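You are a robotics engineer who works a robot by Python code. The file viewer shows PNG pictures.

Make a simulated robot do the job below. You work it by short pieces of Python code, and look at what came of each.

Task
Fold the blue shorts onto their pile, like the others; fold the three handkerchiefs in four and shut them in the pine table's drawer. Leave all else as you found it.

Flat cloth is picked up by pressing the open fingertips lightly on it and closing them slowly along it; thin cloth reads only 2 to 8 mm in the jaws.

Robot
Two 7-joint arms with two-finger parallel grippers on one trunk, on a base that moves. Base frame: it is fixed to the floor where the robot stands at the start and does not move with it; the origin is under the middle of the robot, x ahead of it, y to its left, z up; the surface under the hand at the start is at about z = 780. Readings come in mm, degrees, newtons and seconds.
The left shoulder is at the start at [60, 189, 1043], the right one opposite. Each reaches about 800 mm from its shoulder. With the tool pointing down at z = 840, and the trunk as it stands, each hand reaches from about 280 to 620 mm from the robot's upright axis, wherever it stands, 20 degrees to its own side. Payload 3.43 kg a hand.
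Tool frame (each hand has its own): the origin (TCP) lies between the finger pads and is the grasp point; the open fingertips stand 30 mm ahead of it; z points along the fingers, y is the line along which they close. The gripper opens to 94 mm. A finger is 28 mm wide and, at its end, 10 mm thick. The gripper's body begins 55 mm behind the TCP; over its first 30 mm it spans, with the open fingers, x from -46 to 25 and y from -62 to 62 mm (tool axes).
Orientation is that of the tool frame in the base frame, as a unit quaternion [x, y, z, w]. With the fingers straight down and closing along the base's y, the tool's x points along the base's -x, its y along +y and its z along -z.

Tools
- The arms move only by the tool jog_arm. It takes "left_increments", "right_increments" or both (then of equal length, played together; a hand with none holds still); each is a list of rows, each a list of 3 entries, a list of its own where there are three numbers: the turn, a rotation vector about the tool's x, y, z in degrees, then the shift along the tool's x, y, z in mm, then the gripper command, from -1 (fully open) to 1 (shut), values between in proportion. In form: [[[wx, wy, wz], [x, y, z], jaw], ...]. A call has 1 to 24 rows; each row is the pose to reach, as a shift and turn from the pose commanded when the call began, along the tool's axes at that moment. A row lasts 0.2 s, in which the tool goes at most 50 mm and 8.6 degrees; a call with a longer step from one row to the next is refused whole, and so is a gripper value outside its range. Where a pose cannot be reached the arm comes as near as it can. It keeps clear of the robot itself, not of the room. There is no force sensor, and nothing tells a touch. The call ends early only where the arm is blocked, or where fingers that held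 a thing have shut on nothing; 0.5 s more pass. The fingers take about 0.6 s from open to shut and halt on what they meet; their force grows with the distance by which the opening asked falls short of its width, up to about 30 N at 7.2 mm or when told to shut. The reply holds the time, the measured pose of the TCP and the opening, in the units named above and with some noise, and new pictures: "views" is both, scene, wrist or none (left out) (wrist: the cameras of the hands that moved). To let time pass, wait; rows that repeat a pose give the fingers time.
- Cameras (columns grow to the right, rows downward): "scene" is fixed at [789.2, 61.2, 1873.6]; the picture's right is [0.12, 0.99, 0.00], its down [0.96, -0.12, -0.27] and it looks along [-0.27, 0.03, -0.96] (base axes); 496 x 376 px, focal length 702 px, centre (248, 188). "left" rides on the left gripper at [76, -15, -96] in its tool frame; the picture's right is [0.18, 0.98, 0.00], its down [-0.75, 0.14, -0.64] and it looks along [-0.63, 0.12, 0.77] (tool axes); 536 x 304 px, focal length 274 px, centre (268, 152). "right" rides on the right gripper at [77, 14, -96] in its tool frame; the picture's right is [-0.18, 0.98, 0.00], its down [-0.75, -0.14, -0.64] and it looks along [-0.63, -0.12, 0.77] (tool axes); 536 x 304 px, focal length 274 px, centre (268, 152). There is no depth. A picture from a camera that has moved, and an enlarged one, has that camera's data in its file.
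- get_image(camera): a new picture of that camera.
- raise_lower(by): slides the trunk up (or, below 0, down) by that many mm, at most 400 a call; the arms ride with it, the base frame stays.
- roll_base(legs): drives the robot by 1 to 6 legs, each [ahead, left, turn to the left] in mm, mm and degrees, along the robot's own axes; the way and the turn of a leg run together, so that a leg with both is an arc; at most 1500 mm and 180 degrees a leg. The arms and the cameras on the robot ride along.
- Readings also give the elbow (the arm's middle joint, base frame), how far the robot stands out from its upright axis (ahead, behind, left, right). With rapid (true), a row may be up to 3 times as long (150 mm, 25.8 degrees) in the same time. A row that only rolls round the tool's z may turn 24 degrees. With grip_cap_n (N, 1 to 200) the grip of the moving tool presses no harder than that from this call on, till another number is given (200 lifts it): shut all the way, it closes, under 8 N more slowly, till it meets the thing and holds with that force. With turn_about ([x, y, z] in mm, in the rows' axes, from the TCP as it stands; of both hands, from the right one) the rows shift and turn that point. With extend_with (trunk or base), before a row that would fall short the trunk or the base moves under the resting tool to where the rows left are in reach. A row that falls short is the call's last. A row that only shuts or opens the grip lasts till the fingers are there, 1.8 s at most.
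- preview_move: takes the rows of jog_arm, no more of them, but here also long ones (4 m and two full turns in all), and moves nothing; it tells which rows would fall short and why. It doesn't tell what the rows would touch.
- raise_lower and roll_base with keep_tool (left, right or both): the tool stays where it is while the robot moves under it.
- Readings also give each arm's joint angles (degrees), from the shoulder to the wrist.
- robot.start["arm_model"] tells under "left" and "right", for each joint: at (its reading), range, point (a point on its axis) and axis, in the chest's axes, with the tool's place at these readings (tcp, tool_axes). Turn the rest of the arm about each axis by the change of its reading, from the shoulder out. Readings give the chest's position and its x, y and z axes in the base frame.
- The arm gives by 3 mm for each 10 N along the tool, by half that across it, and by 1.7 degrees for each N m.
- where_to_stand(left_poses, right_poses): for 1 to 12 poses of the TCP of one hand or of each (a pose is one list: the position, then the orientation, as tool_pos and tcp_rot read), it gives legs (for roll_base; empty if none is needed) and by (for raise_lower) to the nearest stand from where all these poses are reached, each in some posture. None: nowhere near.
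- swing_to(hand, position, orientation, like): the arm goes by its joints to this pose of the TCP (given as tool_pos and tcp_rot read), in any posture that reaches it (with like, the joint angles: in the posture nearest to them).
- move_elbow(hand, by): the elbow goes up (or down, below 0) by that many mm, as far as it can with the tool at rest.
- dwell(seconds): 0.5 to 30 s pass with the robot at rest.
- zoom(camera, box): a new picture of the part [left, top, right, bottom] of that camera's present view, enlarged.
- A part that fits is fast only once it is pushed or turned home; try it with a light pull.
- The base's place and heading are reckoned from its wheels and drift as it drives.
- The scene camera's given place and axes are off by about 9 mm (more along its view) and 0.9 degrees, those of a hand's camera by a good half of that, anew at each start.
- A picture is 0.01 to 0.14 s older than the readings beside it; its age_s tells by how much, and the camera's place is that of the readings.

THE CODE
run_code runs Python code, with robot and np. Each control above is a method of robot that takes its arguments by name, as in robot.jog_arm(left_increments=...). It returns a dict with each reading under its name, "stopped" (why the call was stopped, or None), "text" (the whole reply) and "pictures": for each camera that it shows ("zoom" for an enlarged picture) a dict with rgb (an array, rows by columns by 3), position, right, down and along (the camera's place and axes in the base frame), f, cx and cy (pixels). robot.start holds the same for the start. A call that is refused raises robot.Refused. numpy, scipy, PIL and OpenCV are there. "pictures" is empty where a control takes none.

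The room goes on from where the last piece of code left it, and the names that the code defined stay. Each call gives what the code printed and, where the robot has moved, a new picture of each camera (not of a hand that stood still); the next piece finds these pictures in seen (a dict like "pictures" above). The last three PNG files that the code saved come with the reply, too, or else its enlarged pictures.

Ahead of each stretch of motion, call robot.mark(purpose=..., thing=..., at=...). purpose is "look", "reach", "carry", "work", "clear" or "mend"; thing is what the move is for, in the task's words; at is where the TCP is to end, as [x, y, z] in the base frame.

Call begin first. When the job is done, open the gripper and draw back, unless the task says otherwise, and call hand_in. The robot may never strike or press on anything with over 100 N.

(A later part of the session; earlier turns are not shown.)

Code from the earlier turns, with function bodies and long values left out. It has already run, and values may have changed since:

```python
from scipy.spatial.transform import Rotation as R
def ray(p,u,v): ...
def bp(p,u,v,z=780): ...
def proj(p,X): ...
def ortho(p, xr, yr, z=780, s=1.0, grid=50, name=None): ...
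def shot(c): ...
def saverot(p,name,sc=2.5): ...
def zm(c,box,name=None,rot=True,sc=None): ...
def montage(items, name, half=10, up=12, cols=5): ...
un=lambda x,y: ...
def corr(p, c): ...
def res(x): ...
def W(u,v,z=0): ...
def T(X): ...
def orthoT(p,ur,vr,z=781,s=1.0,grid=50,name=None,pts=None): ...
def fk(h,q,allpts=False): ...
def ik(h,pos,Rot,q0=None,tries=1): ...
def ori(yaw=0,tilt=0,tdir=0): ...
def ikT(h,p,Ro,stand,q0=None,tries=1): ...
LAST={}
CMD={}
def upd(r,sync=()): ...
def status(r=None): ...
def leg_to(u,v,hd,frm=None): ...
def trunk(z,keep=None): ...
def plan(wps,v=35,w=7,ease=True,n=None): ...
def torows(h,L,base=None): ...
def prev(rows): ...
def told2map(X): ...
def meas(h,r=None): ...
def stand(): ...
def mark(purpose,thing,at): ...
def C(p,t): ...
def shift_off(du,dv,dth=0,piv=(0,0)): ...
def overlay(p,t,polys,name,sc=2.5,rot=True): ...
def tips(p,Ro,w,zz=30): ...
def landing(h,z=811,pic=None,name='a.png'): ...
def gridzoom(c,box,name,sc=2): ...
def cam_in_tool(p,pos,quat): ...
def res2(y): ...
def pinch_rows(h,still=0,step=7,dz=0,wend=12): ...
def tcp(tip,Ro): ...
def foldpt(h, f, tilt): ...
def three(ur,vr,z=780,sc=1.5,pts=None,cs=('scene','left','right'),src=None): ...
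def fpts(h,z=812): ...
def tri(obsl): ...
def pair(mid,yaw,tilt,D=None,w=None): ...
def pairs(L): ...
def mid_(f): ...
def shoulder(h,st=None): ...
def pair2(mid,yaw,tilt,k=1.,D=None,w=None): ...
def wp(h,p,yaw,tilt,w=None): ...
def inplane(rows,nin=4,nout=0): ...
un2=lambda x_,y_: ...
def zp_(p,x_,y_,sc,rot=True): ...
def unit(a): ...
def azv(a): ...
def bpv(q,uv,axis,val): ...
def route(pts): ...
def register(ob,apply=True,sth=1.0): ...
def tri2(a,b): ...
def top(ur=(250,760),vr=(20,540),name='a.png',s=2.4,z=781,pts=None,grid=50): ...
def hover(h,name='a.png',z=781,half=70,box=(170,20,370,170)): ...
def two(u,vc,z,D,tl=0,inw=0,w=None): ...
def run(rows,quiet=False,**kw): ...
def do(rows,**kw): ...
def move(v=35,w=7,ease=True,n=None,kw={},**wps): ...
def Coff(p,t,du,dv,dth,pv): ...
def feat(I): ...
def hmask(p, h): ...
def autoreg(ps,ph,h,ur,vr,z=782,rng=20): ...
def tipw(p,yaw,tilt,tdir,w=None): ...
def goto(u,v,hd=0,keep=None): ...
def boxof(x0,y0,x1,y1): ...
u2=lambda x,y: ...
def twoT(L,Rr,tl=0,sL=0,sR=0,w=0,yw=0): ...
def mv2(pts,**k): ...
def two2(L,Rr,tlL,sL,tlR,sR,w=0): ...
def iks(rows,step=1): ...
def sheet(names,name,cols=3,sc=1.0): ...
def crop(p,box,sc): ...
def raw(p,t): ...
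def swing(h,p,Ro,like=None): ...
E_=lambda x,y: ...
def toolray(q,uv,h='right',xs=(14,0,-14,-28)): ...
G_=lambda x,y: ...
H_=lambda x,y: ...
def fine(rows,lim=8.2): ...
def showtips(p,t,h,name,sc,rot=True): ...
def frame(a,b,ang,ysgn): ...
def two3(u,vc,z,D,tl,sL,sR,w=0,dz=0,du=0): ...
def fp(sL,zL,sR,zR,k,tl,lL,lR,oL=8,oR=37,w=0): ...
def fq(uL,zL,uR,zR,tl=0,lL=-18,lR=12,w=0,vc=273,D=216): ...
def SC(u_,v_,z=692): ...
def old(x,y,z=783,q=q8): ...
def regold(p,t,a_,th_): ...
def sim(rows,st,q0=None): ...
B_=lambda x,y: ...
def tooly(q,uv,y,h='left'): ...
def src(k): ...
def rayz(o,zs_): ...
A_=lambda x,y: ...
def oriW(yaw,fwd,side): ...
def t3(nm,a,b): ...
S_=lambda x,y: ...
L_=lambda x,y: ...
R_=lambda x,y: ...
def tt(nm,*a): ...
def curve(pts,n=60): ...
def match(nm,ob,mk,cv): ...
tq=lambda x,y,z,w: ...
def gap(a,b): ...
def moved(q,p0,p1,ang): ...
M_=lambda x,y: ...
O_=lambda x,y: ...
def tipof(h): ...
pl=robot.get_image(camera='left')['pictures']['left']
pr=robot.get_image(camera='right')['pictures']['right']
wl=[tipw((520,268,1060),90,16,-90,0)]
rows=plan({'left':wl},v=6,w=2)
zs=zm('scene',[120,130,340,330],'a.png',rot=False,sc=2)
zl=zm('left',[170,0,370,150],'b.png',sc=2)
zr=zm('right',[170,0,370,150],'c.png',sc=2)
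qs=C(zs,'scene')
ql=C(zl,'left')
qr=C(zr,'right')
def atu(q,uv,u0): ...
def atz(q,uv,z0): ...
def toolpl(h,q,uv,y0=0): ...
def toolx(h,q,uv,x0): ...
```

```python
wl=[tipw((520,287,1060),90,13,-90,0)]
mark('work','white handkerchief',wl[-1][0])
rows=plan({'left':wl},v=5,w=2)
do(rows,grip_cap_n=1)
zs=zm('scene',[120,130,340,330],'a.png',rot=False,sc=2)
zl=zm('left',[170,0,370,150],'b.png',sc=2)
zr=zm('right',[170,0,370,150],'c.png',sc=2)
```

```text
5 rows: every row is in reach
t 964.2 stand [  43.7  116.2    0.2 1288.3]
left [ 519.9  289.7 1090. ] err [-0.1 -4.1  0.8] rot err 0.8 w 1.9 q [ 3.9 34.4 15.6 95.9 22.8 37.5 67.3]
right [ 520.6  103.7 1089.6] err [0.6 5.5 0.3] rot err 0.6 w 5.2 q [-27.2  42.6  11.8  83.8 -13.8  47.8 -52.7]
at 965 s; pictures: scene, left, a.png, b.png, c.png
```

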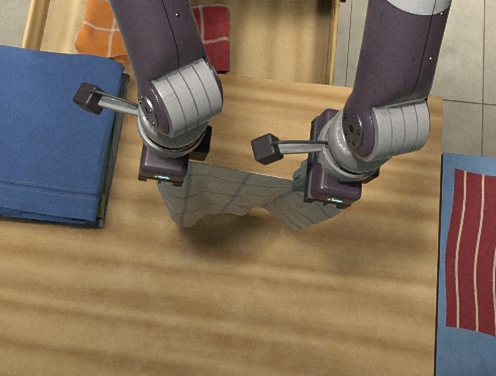

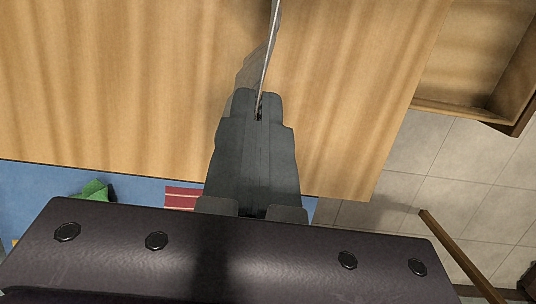

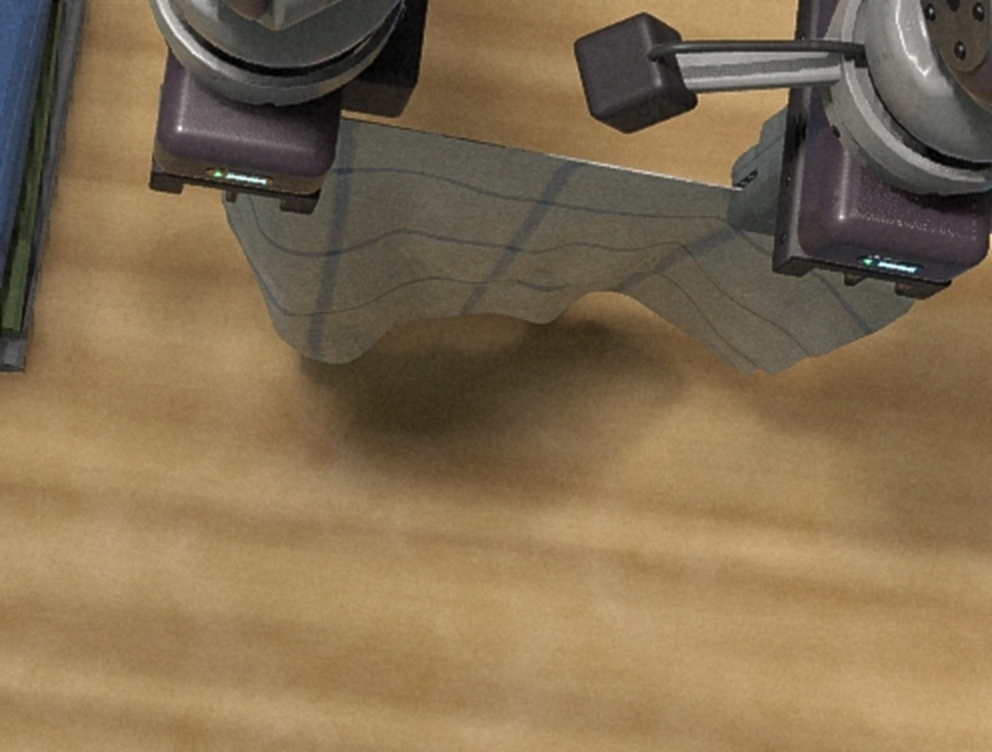

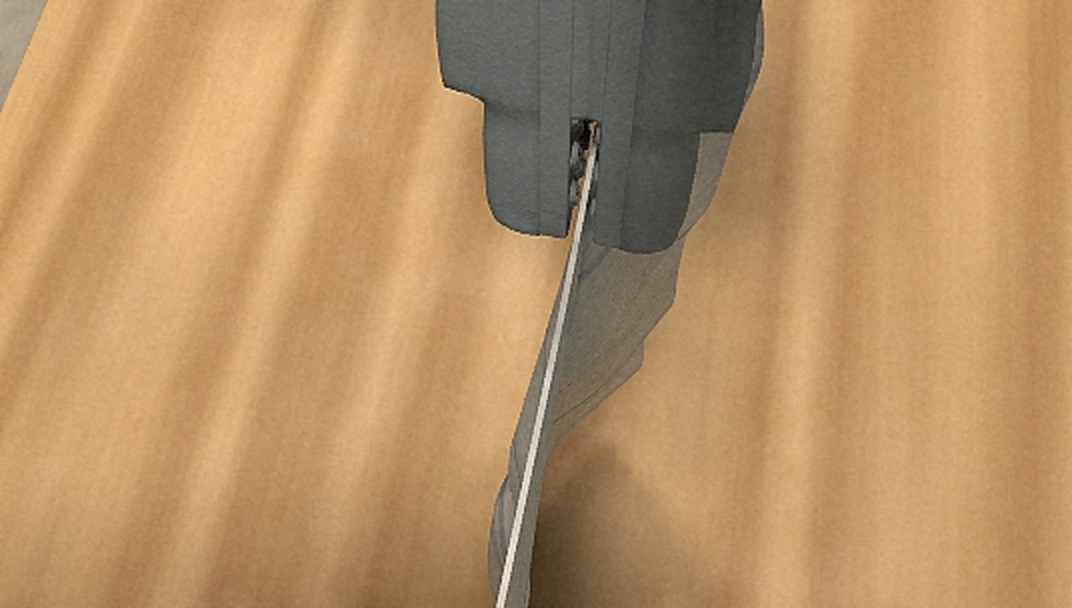

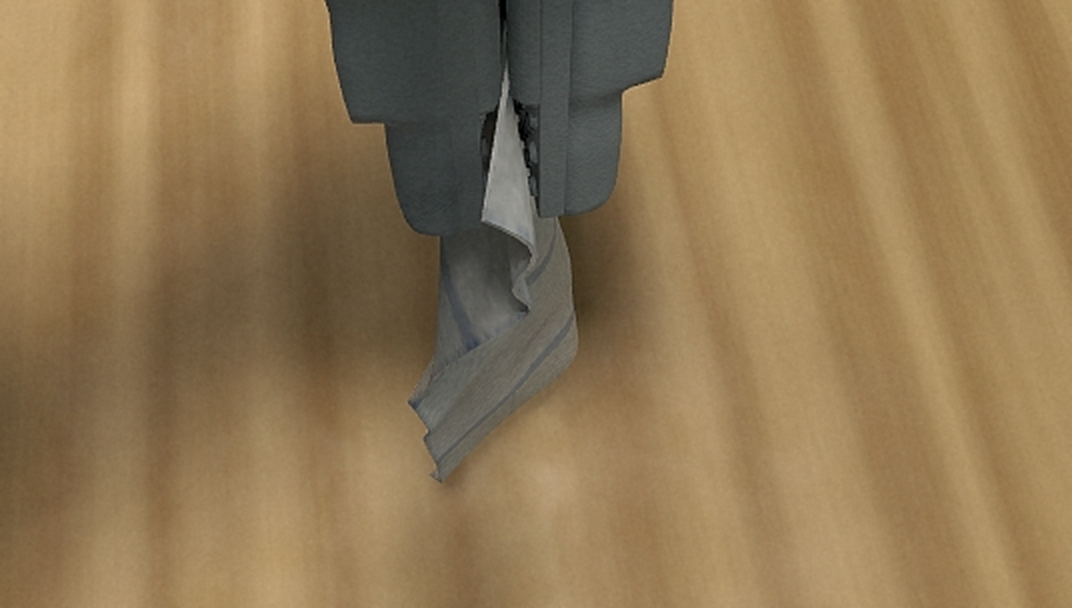

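```python
wl=[tipw((520,308,1060),90,10,-90,0)]
mark('work','white handkerchief',wl[-1][0])
rows=plan({'left':wl},v=5,w=2)
do(rows,grip_cap_n=1)
zs=zm('scene',[130,130,350,330],'a.png',rot=False,sc=2)
zl=zm('left',[170,0,370,150],'b.png',sc=2)
zr=zm('right',[170,0,370,150],'c.png',sc=2)
```

```text
6 rows: every row is in reach
t 966.7 stand [  43.7  116.2    0.2 1288.3]
left [ 519.8  309.3 1090.1] err [-0.2 -3.9  0.6] rot err 0.9 w 1.9 q [ 5.2 34.3 15.2 95.9 18.1 36.9 69.7]
right [ 520.4  103.8 1089.7] err [0.4 5.6 0.4] rot err 0.6 w 5.2 q [-27.2  42.5  11.7  83.8 -13.8  47.8 -52.7]
at 967 s; pictures: scene, left, a.png, b.png, c.png
```

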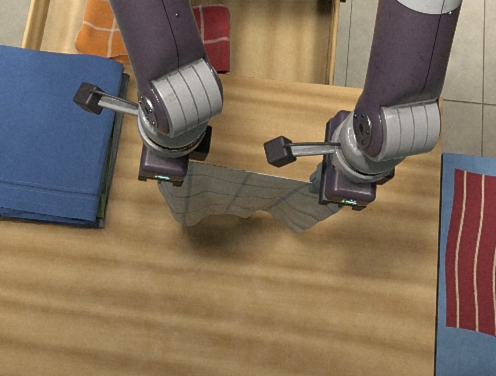

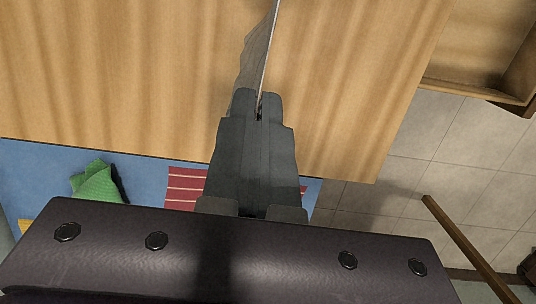

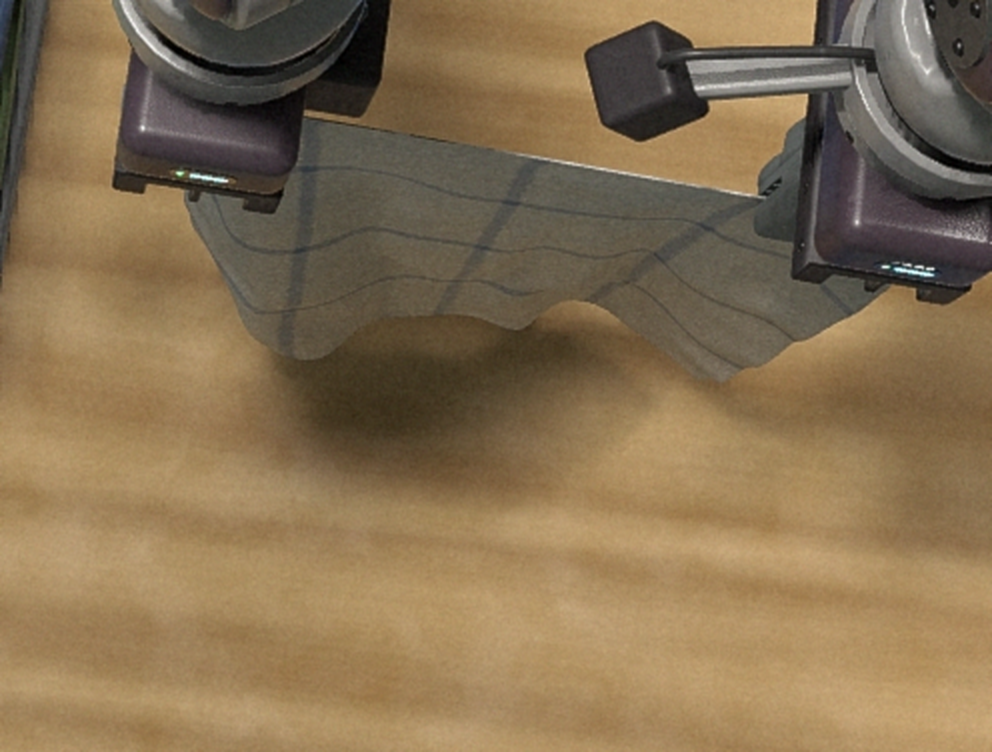

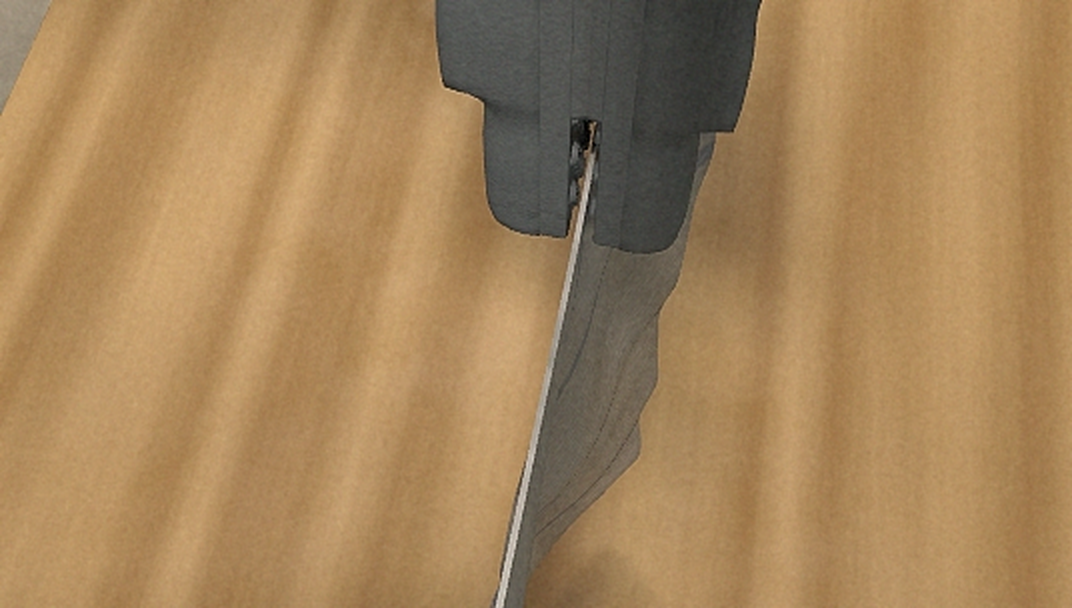

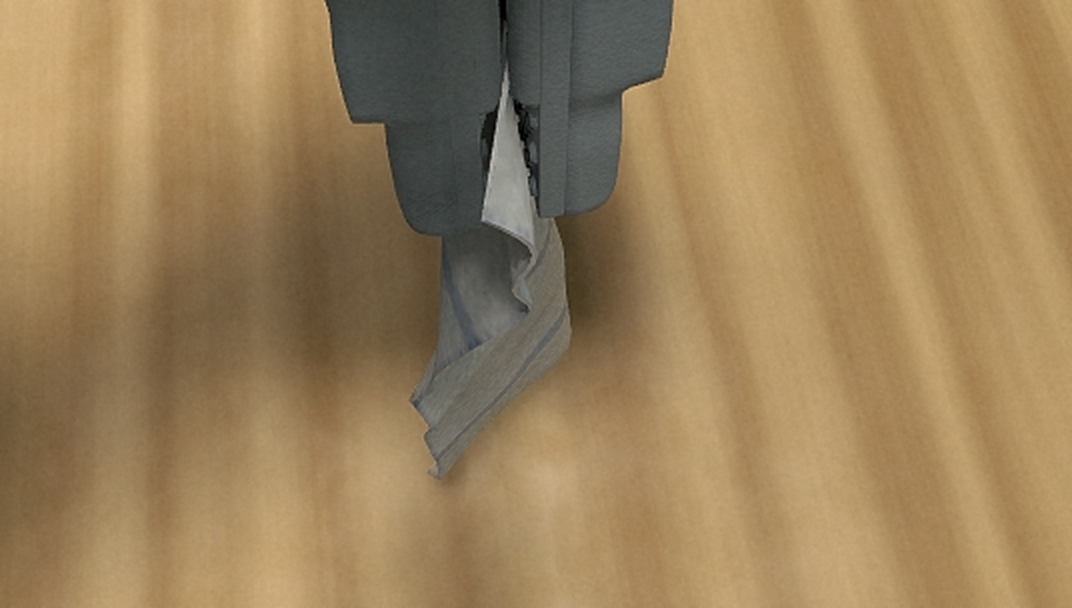

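```python
def twoS(L,Rr,tl=0,sL=0,sR=0,w=0):
    M=R.from_rotvec([0,-np.radians(tl),0]).as_matrix()
    a=M@ori(90,sL,-90);b=M@ori(90,sR,-90)
    return (tcp(L,a),a,w),(tcp(Rr,b),b,w)
wl=[tipw((520,317,1060),90,9,-90,0)]
mark('work','white handkerchief',wl[-1][0])
do(plan({'left':wl},v=5,w=2),grip_cap_n=1)
wl=[tipw((520,305,1060),90,9,-90,0)]
rows=plan({'left':wl},v=6,w=2)
do(rows,grip_cap_n=200)
zs=zm('scene',[130,130,350,330],'a.png',rot=False,sc=2)
zl=zm('left',[170,0,370,150],'b.png',sc=2)
zr=zm('right',[170,0,370,150],'c.png',sc=2)
```

```text
4 rows: every row is in reach
t 968.1 stand [  43.7  116.2    0.2 1288.3]
left [ 520.   318.3 1090.3] err [ 0.  -3.4  0.7] rot err 0.8 w 1.9 q [ 5.8 34.4 15.1 95.9 16.2 37.  71.1]
right [ 520.4  104.  1089.7] err [0.4 5.8 0.4] rot err 0.6 w 5.2 q [-27.2  42.5  11.7  83.8 -13.8  47.8 -52.7]
4 rows: every row is in reach
t 969.3 stand [  43.7  116.2    0.2 1288.3]
left [ 520.1  309.4 1090. ] err [ 0.1 -0.3  0.4] rot err 0.3 w 1.9 q [ 4.4 34.2 15.2 96.2 15.4 36.2 73.2]
right [ 519.9  100.4 1089.4] err [-0.1  2.2  0.1] rot err 0.4 w 5.2 q [-26.9  42.4  11.8  84.1 -14.   47.8 -52.8]
at 970 s; pictures: scene, right, a.png, b.png, c.png
```

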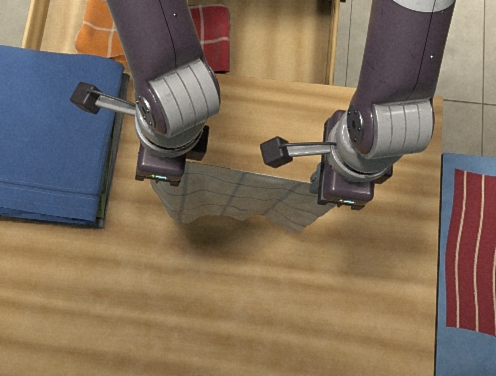

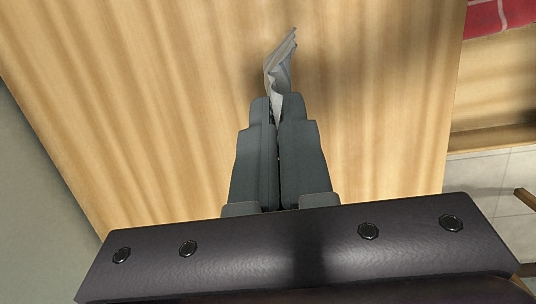

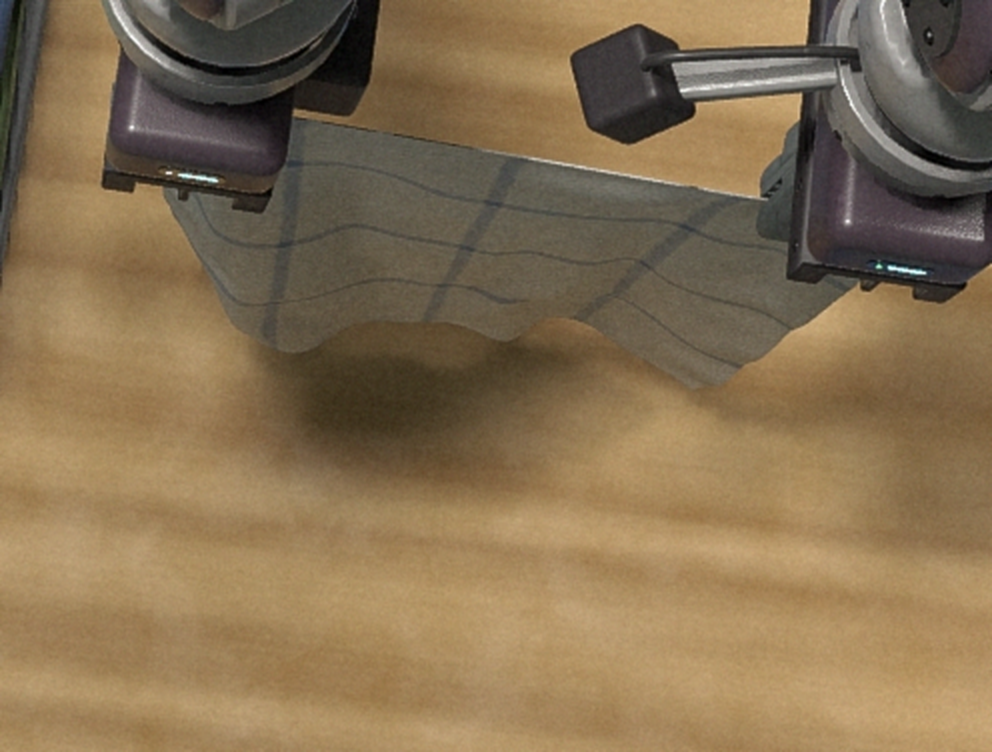

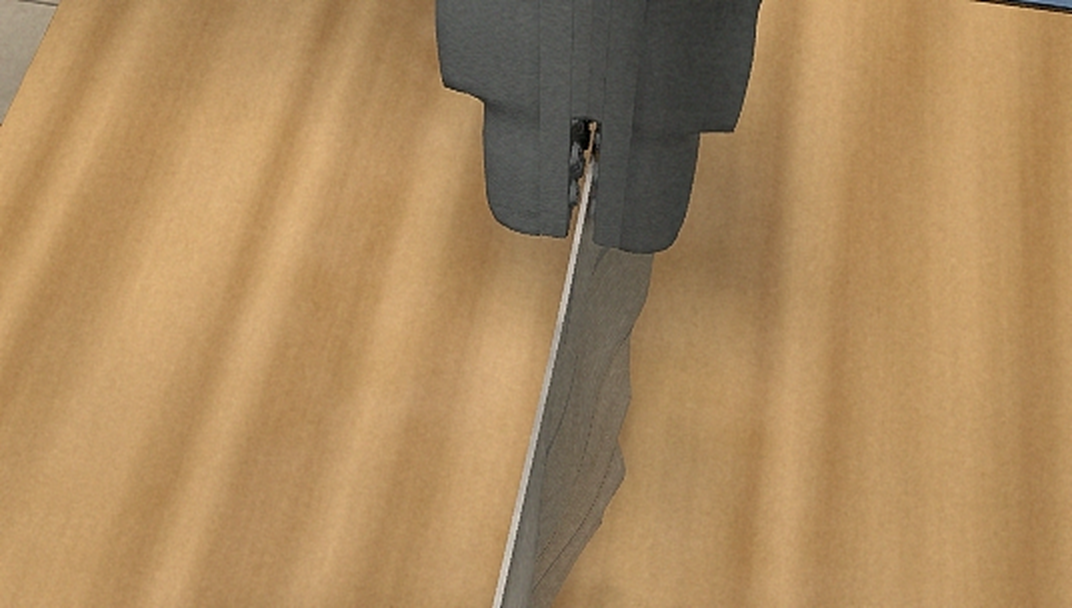

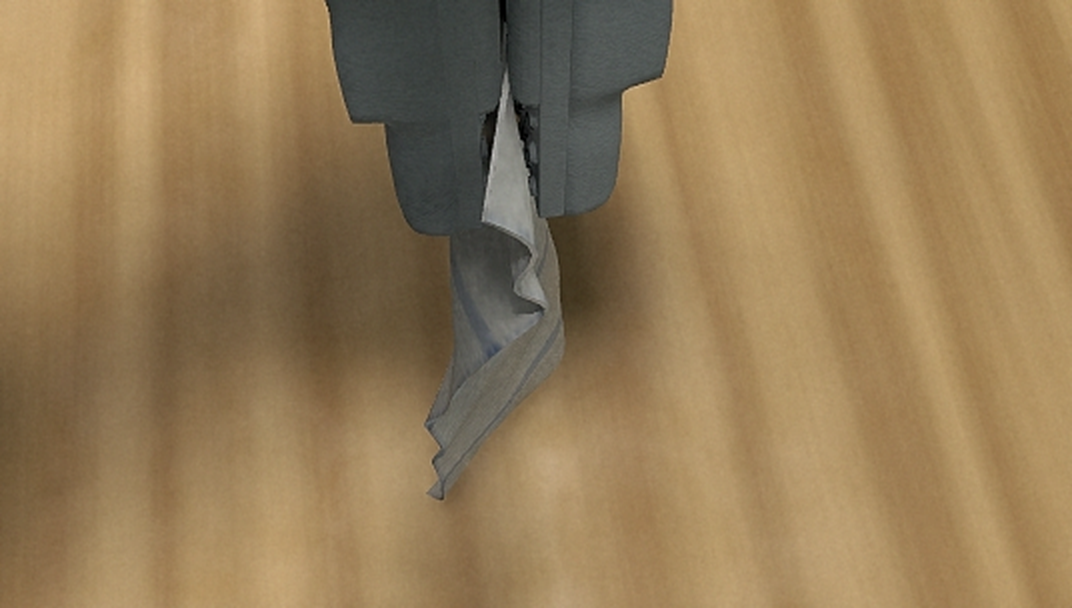

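```python
qs=C(zs,'scene');ql=C(zl,'left');qr=C(zr,'right')
for xy in [(215,280),(232,320),(290,352),(330,335),(380,320),(450,325),(505,342),(560,317),(590,322),(690,386),(720,382),(790,332),(855,282)]:
    print(xy,[atz(qs,zp_(zs,*xy,2,rot=False),z).round(0).tolist() for z in (830,880)])
for xy in [(440,500),(427,425),(495,350),(562,330)]:
    print('R',xy,[atz(qr,zp_(zr,*xy,2),z).round(0).tolist() for z in (830,880,950,1000)])
for xy in [(625,470),(600,525),(540,595),(650,260),(630,400)]:
    print('L',xy,[atz(ql,zp_(zl,*xy,2),z).round(0).tolist() for z in (830,880,950,1000)])
for nm,xy in dict(l1=(296,119),mid=(515,157),l3=(718,194),fin=(762,200)).items():
    print(nm,atu(qs,zp_(zs,*xy,2,rot=False),520).round(0))
```

```text
(215, 280) [[511.0, 87.0, 830.0], [523.0, 94.0, 880.0]]
(232, 320) [[527.0, 97.0, 830.0], [538.0, 103.0, 880.0]]
(290, 352) [[538.0, 122.0, 830.0], [548.0, 128.0, 880.0]]
(330, 335) [[529.0, 137.0, 830.0], [540.0, 142.0, 880.0]]
(380, 320) [[520.0, 157.0, 830.0], [531.0, 161.0, 880.0]]
(450, 325) [[519.0, 186.0, 830.0], [530.0, 188.0, 880.0]]
(505, 342) [[524.0, 209.0, 830.0], [535.0, 210.0, 880.0]]
(560, 317) [[511.0, 230.0, 830.0], [522.0, 230.0, 880.0]]
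(590, 322) [[511.0, 243.0, 830.0], [523.0, 242.0, 880.0]]
(690, 386) [[533.0, 286.0, 830.0], [544.0, 284.0, 880.0]]
(720, 382) [[530.0, 298.0, 830.0], [541.0, 295.0, 880.0]]
(790, 332) [[506.0, 325.0, 830.0], [518.0, 320.0, 880.0]]
(855, 282) [[482.0, 349.0, 830.0], [495.0, 344.0, 880.0]]
R (440, 500) [[498.0, 64.0, 830.0], [500.0, 61.0, 880.0], [503.0, 57.0, 950.0], [505.0, 54.0, 1000.0]]
R (427, 425) [[497.0, 86.0, 830.0], [499.0, 80.0, 880.0], [502.0, 72.0, 950.0], [504.0, 66.0, 1000.0]]
R (495, 350) [[521.0, 105.0, 830.0], [520.0, 97.0, 880.0], [519.0, 85.0, 950.0], [517.0, 77.0, 1000.0]]
R (562, 330) [[544.0, 108.0, 830.0], [540.0, 99.0, 880.0], [534.0, 87.0, 950.0], [530.0, 78.0, 1000.0]]
L (625, 470) [[531.0, 304.0, 830.0], [530.0, 296.0, 880.0], [529.0, 285.0, 950.0], [529.0, 276.0, 1000.0]]
L (600, 525) [[526.0, 287.0, 830.0], [526.0, 282.0, 880.0], [526.0, 273.0, 950.0], [526.0, 268.0, 1000.0]]
L (540, 595) [[512.0, 266.0, 830.0], [514.0, 263.0, 880.0], [517.0, 259.0, 950.0], [519.0, 256.0, 1000.0]]
L (650, 260) [[529.0, 370.0, 830.0], [529.0, 353.0, 880.0], [528.0, 329.0, 950.0], [528.0, 312.0, 1000.0]]
L (630, 400) [[529.0, 324.0, 830.0], [529.0, 314.0, 880.0], [528.0, 298.0, 950.0], [528.0, 288.0, 1000.0]]
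l1 [ 520.  143. 1100.]
mid [ 520.  211. 1085.]
l3 [ 520.  277. 1068.]
fin [ 520.  292. 1067.]
at 970 s; pictures: none, as the robot has not moved
```

```python
def t3(u,z,tl,vL=303,vR=94,sL=3,sR=6,dz=-22,w=0,du=0): return twoS((u,vL,z),(u+du,vR,z+dz),tl,sL,sR,w)
wp=[t3(530,1055,6),t3(534,1029,9),t3(496,1001,10),t3(436,958,6),t3(368,911,0)]
rows=plan({'left':[a for a,b in wp],'right':[b for a,b in wp]},v=[12,12,16,18,18],w=3)
iks(rows,5)
r=prev(rows)
```

```text
left [ 4. 35. 15. 96. 14. 35. 74.] 0.0
left [ 1. 35. 20. 99. 11. 18. 78.] 0.0
left [  2.  26.  40. 100.  29.   7.  59.] 0.0
left [ 2. 20. 63. 92. 38.  5. 50.] 0.0
left [ 2. 19. 67. 90. 39.  5. 49.] 0.0
right [-27.  43.  12.  84. -14.  46. -53.] 0.0
right [-26.  44.  19.  87. -21.  27. -45.] 0.0
right [-30.  40.  30.  93. -33.  17. -27.] 0.0
right [-35.  43.  37.  94. -34.  10. -21.] 0.0
right [-36.  44.  38.  94. -33.   9. -21.] 0.0
18 rows: every row is in reach
at 970 s; pictures: scene
```

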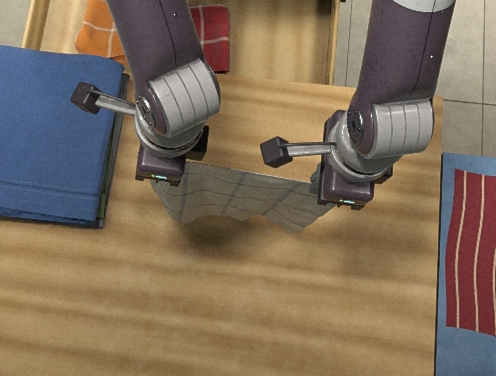

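```python
mark('work','white handkerchief',wp[-1][0][0])
run(rows)
zs=top((330,600),(20,400),'a.png',s=2.6)
zs2=zm('scene',[110,70,330,240],'b.png',rot=False,sc=2)
pr=robot.get_image(camera='right')['pictures']['right'];saverot(pr,'c.png',2)
```

```text
t 973.8 stand [  43.8  116.2    0.2 1284.7]
left [368.1 303.9 941.4] err [ 0.1 -0.7  0.4] rot err 0.3 w 1.9 q [ 1.  18.6 66.2 92.1 45.3  4.1 43.4]
right [368.2  99.6 919.6] err [0.2 2.5 0.8] rot err 0.3 w 5.2 q [-35.9  44.8  34.6  97.9 -39.    7.7 -15.3]
at 974 s; pictures: scene, right, left, a.png, b.png, c.png
```

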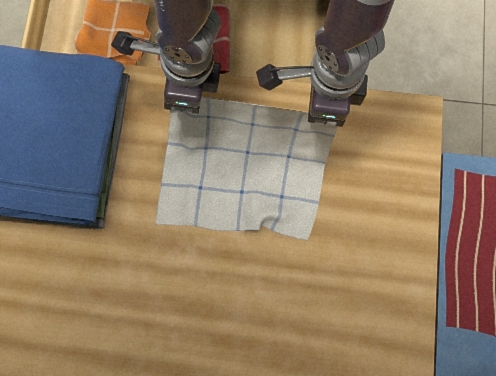

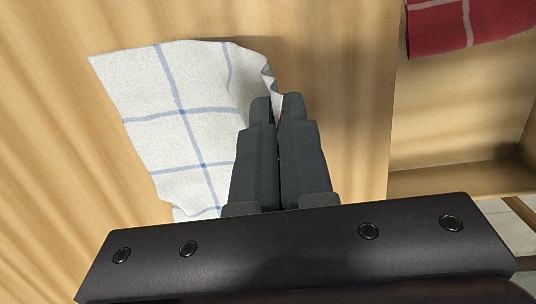

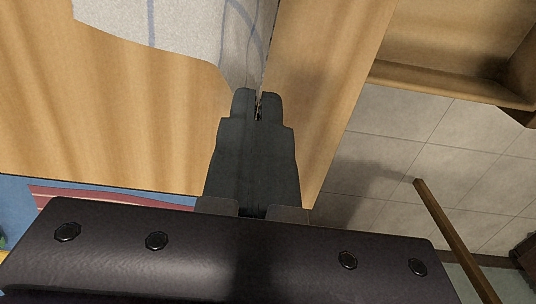

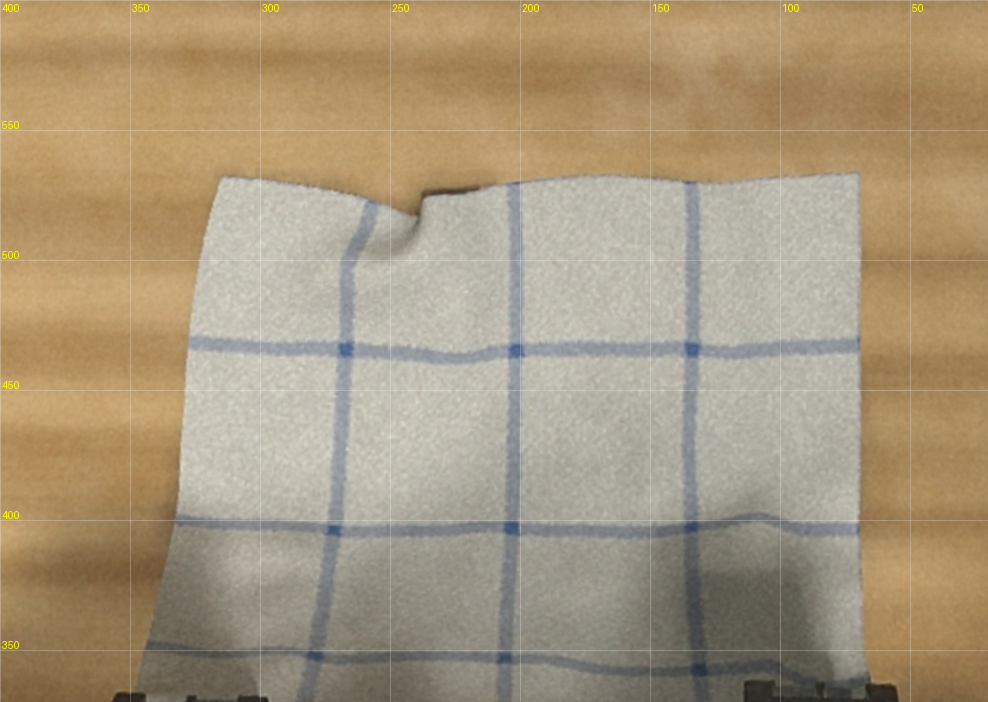

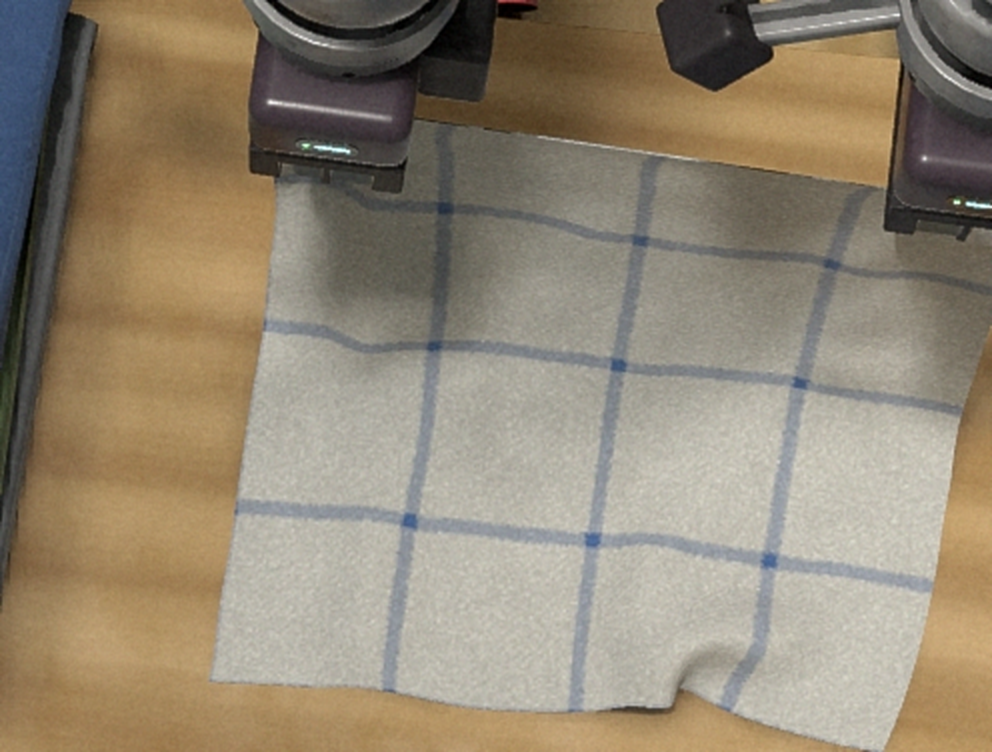

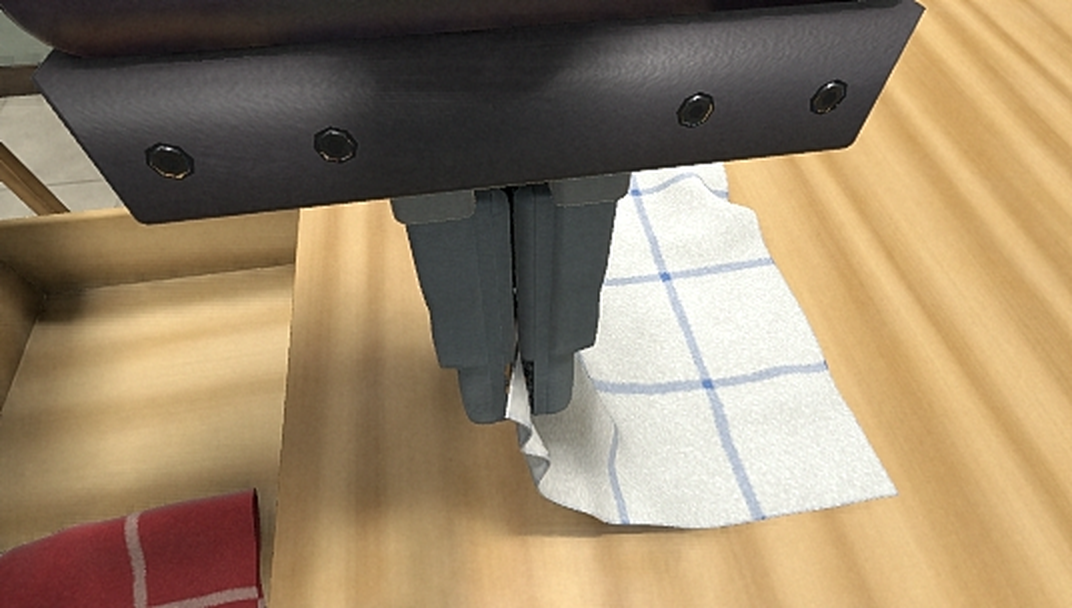

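```python
q2=C(zs2,'scene')
for nm,xy in dict(l1=(443,124),mid=(655,157),l3=(863,186)).items():
    print(nm,atu(q2,zp_(zs2,*xy,2,rot=False),368).round(0))
for nm,xy in dict(l1=(443,208),mid=(640,241),l3=(830,264)).items():
    print('line66',nm,atu(q2,zp_(zs2,*xy,2,rot=False),370).round(0),atu(q2,zp_(zs2,*xy,2,rot=False),375).round(0))
def f3(uL,zL,k,tl=0,w=0,vL=301,vR=92):
    # k: 0 hanging (right 22 lower) .. 1 flat (right 23 behind)
    a=k*np.pi/2;yw=-6.3*np.sin(a);ro=6*(1-np.cos(a))
    M=R.from_rotvec([0,0,np.radians(yw)]).as_matrix()@R.from_rotvec([0,-np.radians(tl),0]).as_matrix()
    A=M@ori(90,3+ro,-90);B=M@ori(90,6+ro,-90)
    return (tcp((uL,vL,zL),A),A,w),(tcp((uL-23*np.sin(a),vR,zL-22*np.cos(a)),B),B,w)
wp=[f3(394,893,.05,vL=302,vR=93),f3(440,868,.3),f3(482,832,.65,2),f3(506,797,1,4)]
rows=plan({'left':[a for a,b in wp],'right':[b for a,b in wp]},v=[16,16,14,10],w=3)
iks(rows,4)
r=prev(rows)
```

```text
l1 [368. 140. 928.]
mid [368. 211. 919.]
l3 [368. 281. 914.]
line66 l1 [370. 137. 855.] [375. 138. 868.]
line66 mid [370. 207. 844.] [375. 208. 857.]
line66 l3 [370. 276. 841.] [375. 275. 855.]
left [ 2. 23. 63. 91. 44.  4. 44.] 0.0
left [ 2. 44. 43. 89. 36.  6. 50.] 0.0
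left [ 3. 56. 36. 78. 33. 10. 49.] 0.0
left [ 4. 64. 37. 66. 38. 14. 43.] 0.0
left [ 5. 66. 37. 63. 39. 15. 40.] 0.0
right [-35.  48.  31.  97. -36.   8. -18.] 0.0
right [-31.  61.  21.  91. -26.  12. -31.] 0.0
right [-30.  70.  17.  81. -26.  18. -30.] 0.0
right [-30.  77.  15.  72. -29.  23. -26.] 0.0
right [-30.  78.  15.  70. -30.  24. -25.] 0.0
15 rows: every row is in reach
at 974 s; pictures: scene
```

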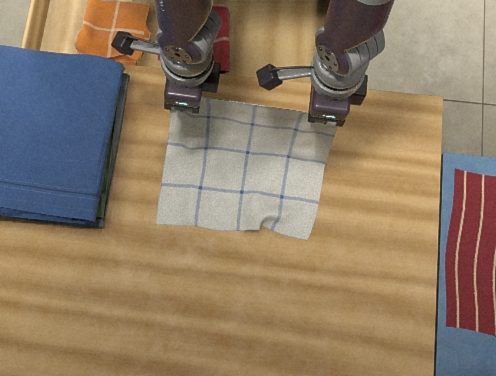

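```python
def f3(uL,zL,k,tl=0,w=0,vL=297,vR=90,dd=26):
    a=k*np.pi/2;yw=-7*np.sin(a);ro=6*(1-np.cos(a))
    M=R.from_rotvec([0,0,np.radians(yw)]).as_matrix()@R.from_rotvec([0,-np.radians(tl),0]).as_matrix()
    A=M@ori(90,3+ro,-90);B=M@ori(90,6+ro,-90)
    return (tcp((uL,vL,zL),A),A,w),(tcp((uL-dd*np.sin(a),vR,zL-22*np.cos(a)),B),B,w)
wp=[f3(394,893,.05,vL=300,vR=92),f3(440,867,.3,vL=298),f3(480,831,.65,2),f3(501,799,1,4)]
rows=plan({'left':[a for a,b in wp],'right':[b for a,b in wp]},v=[16,16,14,10],w=3)
mark('work','white handkerchief',wp[-1][0][0])
do(rows)
zs=top((330,600),(20,400),'a.png',s=2.6,z=785)
pl=robot.get_image(camera='left')['pictures']['left'];saverot(pl,'b.png',2)
pr=robot.get_image(camera='right')['pictures']['right'];saverot(pr,'c.png',2)
```

```text
15 rows: every row is in reach
t 977.3 stand [  43.7  116.2    0.2 1284.8]
left [498.8 301.8 828.6] err [-0.8 -0.1  0. ] rot err 0.1 w 1.9 q [ 3.7 63.1 39.5 64.7 42.6 14.1 37.2]
right [473.8  97.5 828.2] err [ 0.1  1.1 -0.1] rot err 0.2 w 5.5 q [-30.2  76.   16.2  73.  -32.5  22.1 -21.3]
at 977 s; pictures: scene, right, left, a.png, b.png, c.png
```

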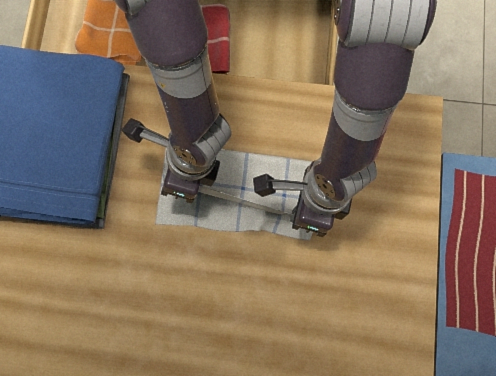

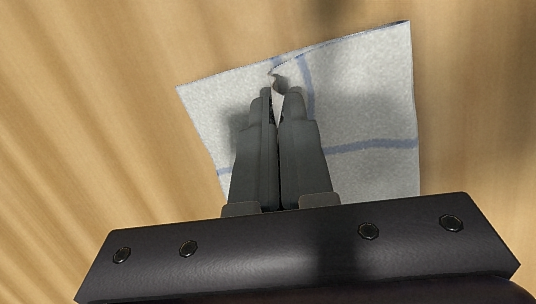

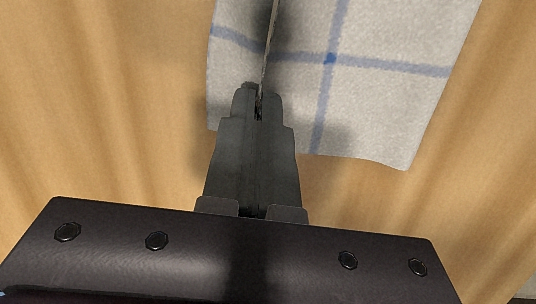

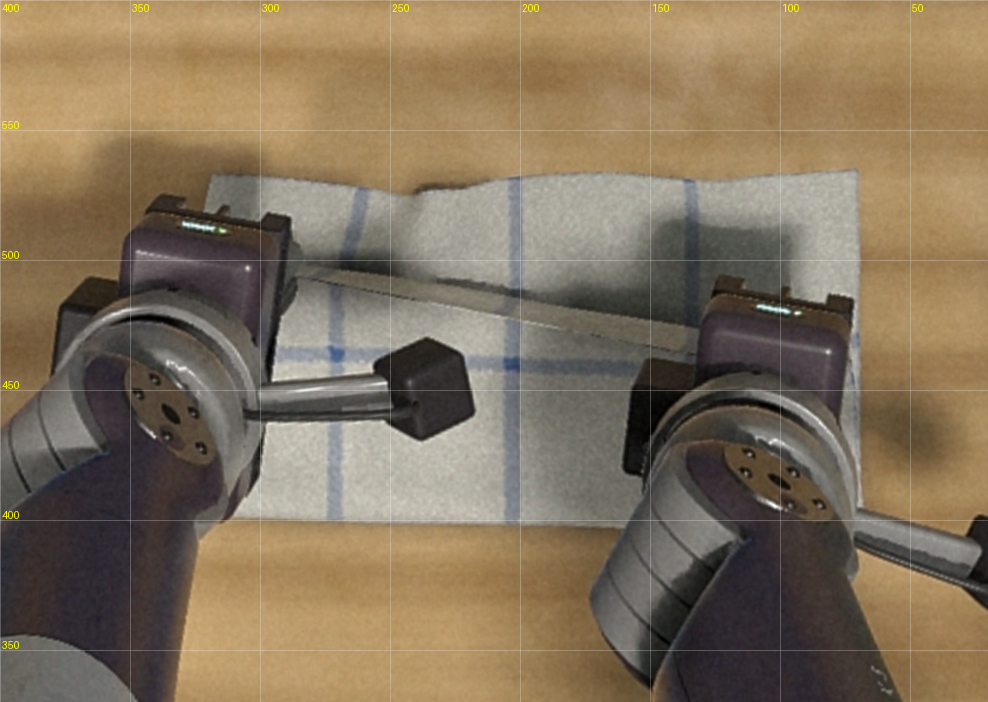

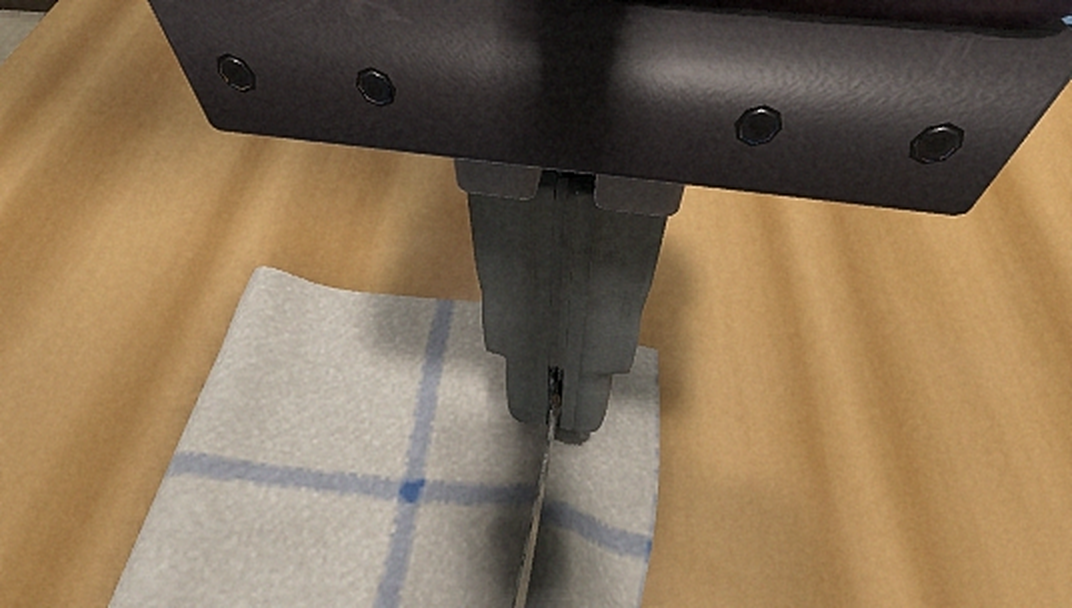

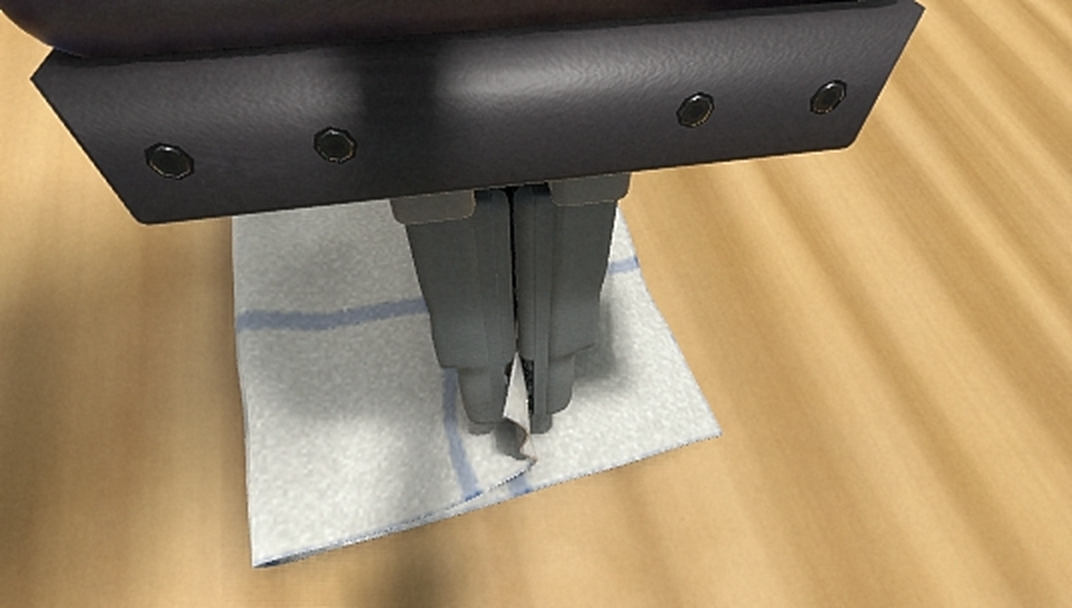

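```python
def laypath(v0,s):
    td=-90*s
    return [tipw((178,v0-s*4,905),0,6,td,0),tipw((152,v0-3*s,830),0,18,td,0),tipw((150,v0,778),0,26,td,0),tipw((150,v0+27*s,752),0,30,td,0),tipw((150,v0+59*s,728),0,31,td,0),tipw((150,v0+88*s,696),0,32,td,0),tipw((150,v0+118*s,722),0,30,td,20),tipw((155,v0+140*s,820),0,20,td,20)]
for h in('left','right'):
    q,e=ikT(h,np.array([466,202,809.]),ori(0),stand(),q0=LAST[h+'_joint angles']);print(h,'pinch',np.round(q),round(e,1))
    q0,e=ikT(h,np.array([466,202,950.]),ori(0),stand(),q0=q);print(h,'lift',np.round(q0),round(e,1))
    for st in ((-250,250,0,1285),(-250,250,0,1211),(-280,250,0,1211)):
        q=q0;out=[]
        for p_,R2,w_ in laypath(285,-1):
            q,e=ikT(h,p_,R2,st,q0=q);out.append((np.round(q).astype(int).tolist(),round(e,1)))
        print(h,st);[print('   ',o) for o in out[0:8:1]]
```

```text
left pinch [-16.  66.  40.  63.   0.  12.  16.] 0.0
left lift [-16.  39.  40.  83.   0.  17.  16.] 0.0
left (-250, 250, 0, 1285)
    ([-25, 46, 39, 74, -13, 25, 37], np.float64(0.0))
    ([-33, 61, 40, 60, -29, 32, 60], np.float64(0.0))
    ([-37, 79, 32, 47, -31, 43, 64], np.float64(0.0))
    ([-41, 95, 20, 35, -28, 54, 63], np.float64(0.0))
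    ([-44, 116, -12, 45, -26, 55, 63], np.float64(10.6))
    ([-47, 122, -12, 34, -25, 55, 63], np.float64(32.3))
    ([-48, 117, -12, 38, -23, 55, 63], np.float64(31.1))
    ([-47, 99, -13, 56, -17, 53, 59], np.float64(0.0))
left (-250, 250, 0, 1211)
    ([-25, 34, 36, 82, -11, 30, 35], np.float64(0.0))
    ([-33, 47, 40, 71, -27, 35, 57], np.float64(0.0))
    ([-37, 62, 36, 60, -31, 43, 64], np.float64(0.0))
    ([-41, 75, 29, 50, -29, 51, 64], np.float64(0.0))
    ([-45, 96, -2, 57, -27, 55, 65], np.float64(0.0))
    ([-47, 108, -12, 53, -25, 55, 65], np.float64(16.0))
    ([-49, 103, -12, 55, -23, 55, 65], np.float64(17.9))
    ([-47, 86, -13, 71, -17, 53, 60], np.float64(0.0))
left (-280, 250, 0, 1211)
    ([-24, 39, 33, 76, -10, 34, 32], np.float64(0.0))
    ([-31, 52, 35, 67, -25, 38, 53], np.float64(0.0))
    ([-35, 67, 31, 55, -30, 46, 59], np.float64(0.0))
    ([-39, 81, 23, 45, -28, 55, 60], np.float64(0.0))
    ([-42, 102, -12, 58, -27, 55, 62], np.float64(8.2))
    ([-44, 109, -12, 49, -26, 55, 62], np.float64(24.8))
    ([-46, 104, -12, 51, -24, 55, 62], np.float64(26.6))
    ([-45, 88, -12, 64, -17, 55, 56], np.float64(4.4))
right pinch [-37.  85.  11.  60.   0.  24.  37.] 0.0
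right lift [-37.  60.  12.  81.   0.  27.  37.] 0.0
right (-250, 250, 0, 1285)
    ([-29, 56, 20, 84, 17, 18, 13], np.float64(0.0))
    ([-24, 50, 61, 51, 57, 19, -30], np.float64(0.0))
    ([-20, 62, 68, 32, 70, 26, -47], np.float64(0.0))
    ([-13, 69, 67, 26, 72, 31, -54], np.float64(0.0))
    ([-7, 77, 64, 23, 70, 33, -57], np.float64(0.0))
    ([-2, 88, 55, 19, 66, 35, -59], np.float64(0.0))
    ([2, 78, 62, 24, 63, 34, -60], np.float64(0.0))
    ([-1, 47, 69, 50, 56, 24, -53], np.float64(0.0))
right (-250, 250, 0, 1211)
    ([-29, 46, 15, 92, 13, 24, 17], np.float64(0.0))
    ([-24, 37, 56, 68, 55, 20, -27], np.float64(0.0))
    ([-20, 43, 69, 49, 71, 26, -47], np.float64(0.0))
    ([-13, 49, 72, 42, 74, 30, -57], np.float64(0.0))
    ([-7, 55, 71, 39, 72, 32, -61], np.float64(0.0))
    ([-2, 64, 67, 34, 70, 34, -64], np.float64(0.0))
    ([2, 56, 70, 40, 66, 33, -64], np.float64(0.0))
    ([-1, 32, 66, 66, 53, 25, -50], np.float64(0.0))
right (-280, 250, 0, 1211)
    ([-27, 51, 12, 87, 11, 28, 17], np.float64(0.0))
    ([-23, 45, 44, 70, 51, 22, -25], np.float64(0.0))
    ([-18, 51, 55, 54, 68, 27, -45], np.float64(0.0))
    ([-12, 56, 58, 48, 71, 31, -54], np.float64(0.0))
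    ([-7, 62, 58, 44, 70, 33, -58], np.float64(0.0))
    ([-2, 71, 54, 39, 67, 35, -61], np.float64(0.0))
    ([2, 63, 56, 45, 63, 34, -61], np.float64(0.0))
    ([-1, 40, 53, 69, 50, 26, -47], np.float64(0.0))
at 977 s; pictures: none, as the robot has not moved
```

```python
wp=[f3(503,799,1,-2,0,dd=24),f3(511,800,1,-9,24,dd=24),f3(533,802,1,-11,40,dd=22),f3(556,835,1,-6,46,dd=18)]
wl=[a for a,b in wp];wr=[b for a,b in wp]
wl+=[(np.array([530,350,935.]),ori(70),46),(np.array([440,420,1000.]),ori(50),46)]
wr+=[(np.array([515,120,920.]),ori(50),52),(np.array([462,200,905.]),ori(0),58)]
rows=plan({'left':wl,'right':wr},v=[8,5,9,16,35,35],w=7)
iks(rows,5)
r=prev(rows)
if 'every row' in r['text']:
    mark('clear','white handkerchief',wr[-1][0])
    run(rows)
    zs=top((330,600),(20,400),'a.png',s=2.6,z=785)
    pr=robot.get_image(camera='right')['pictures']['right'];saverot(pr,'c.png',2)
    orthoT(C(pr,'right'),(330,600),(20,400),z=785,s=2.6,name='b.png')
```

```text
left [ 4. 68. 32. 65. 30. 18. 50.] 0.0
left [ 3. 82. 17. 52. 11. 42. 72.] 0.0
left [ 3. 69. 20. 61.  9. 35. 69.] 0.0
left [ 8. 50. 28. 80.  0. 23. 59.] 0.0
left [16. 35. 32. 95.  0. 18. 36.] 0.0
left [19. 33. 33. 98.  0. 17. 31.] 0.0
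right [-29.  79.  13.  70. -23.  27. -32.] 0.0
right [-25.  92.   2.  53.  -6.  49. -55.] 0.0
right [-23.  80.   4.  63.  -7.  42. -44.] 0.0
right [-27.  65.  11.  80.  -0.  24. -15.] 0.0
right [-35.  66.  11.  79.   0.  24.  28.] 0.0
right [-37.  68.  11.  78.   0.  24.  37.] 0.0
23 rows: every row is in reach
t 982.3 stand [  43.7  116.2    0.2 1284.6]
left [ 439.7  420.  1000.2] err [-0.3  0.   0.2] rot err 0.2 w 45.5 q [ 18.2  34.4  28.1 102.5   0.   15.1  31.8]
right [461.3 201.2 904.7] err [-0.7  1.2 -0.3] rot err 0.2 w 57.4 q [-37.2  66.3  12.   79.   -0.4  22.7  37.6]
at 982 s; pictures: scene, right, left, a.png, c.png, b.png
```

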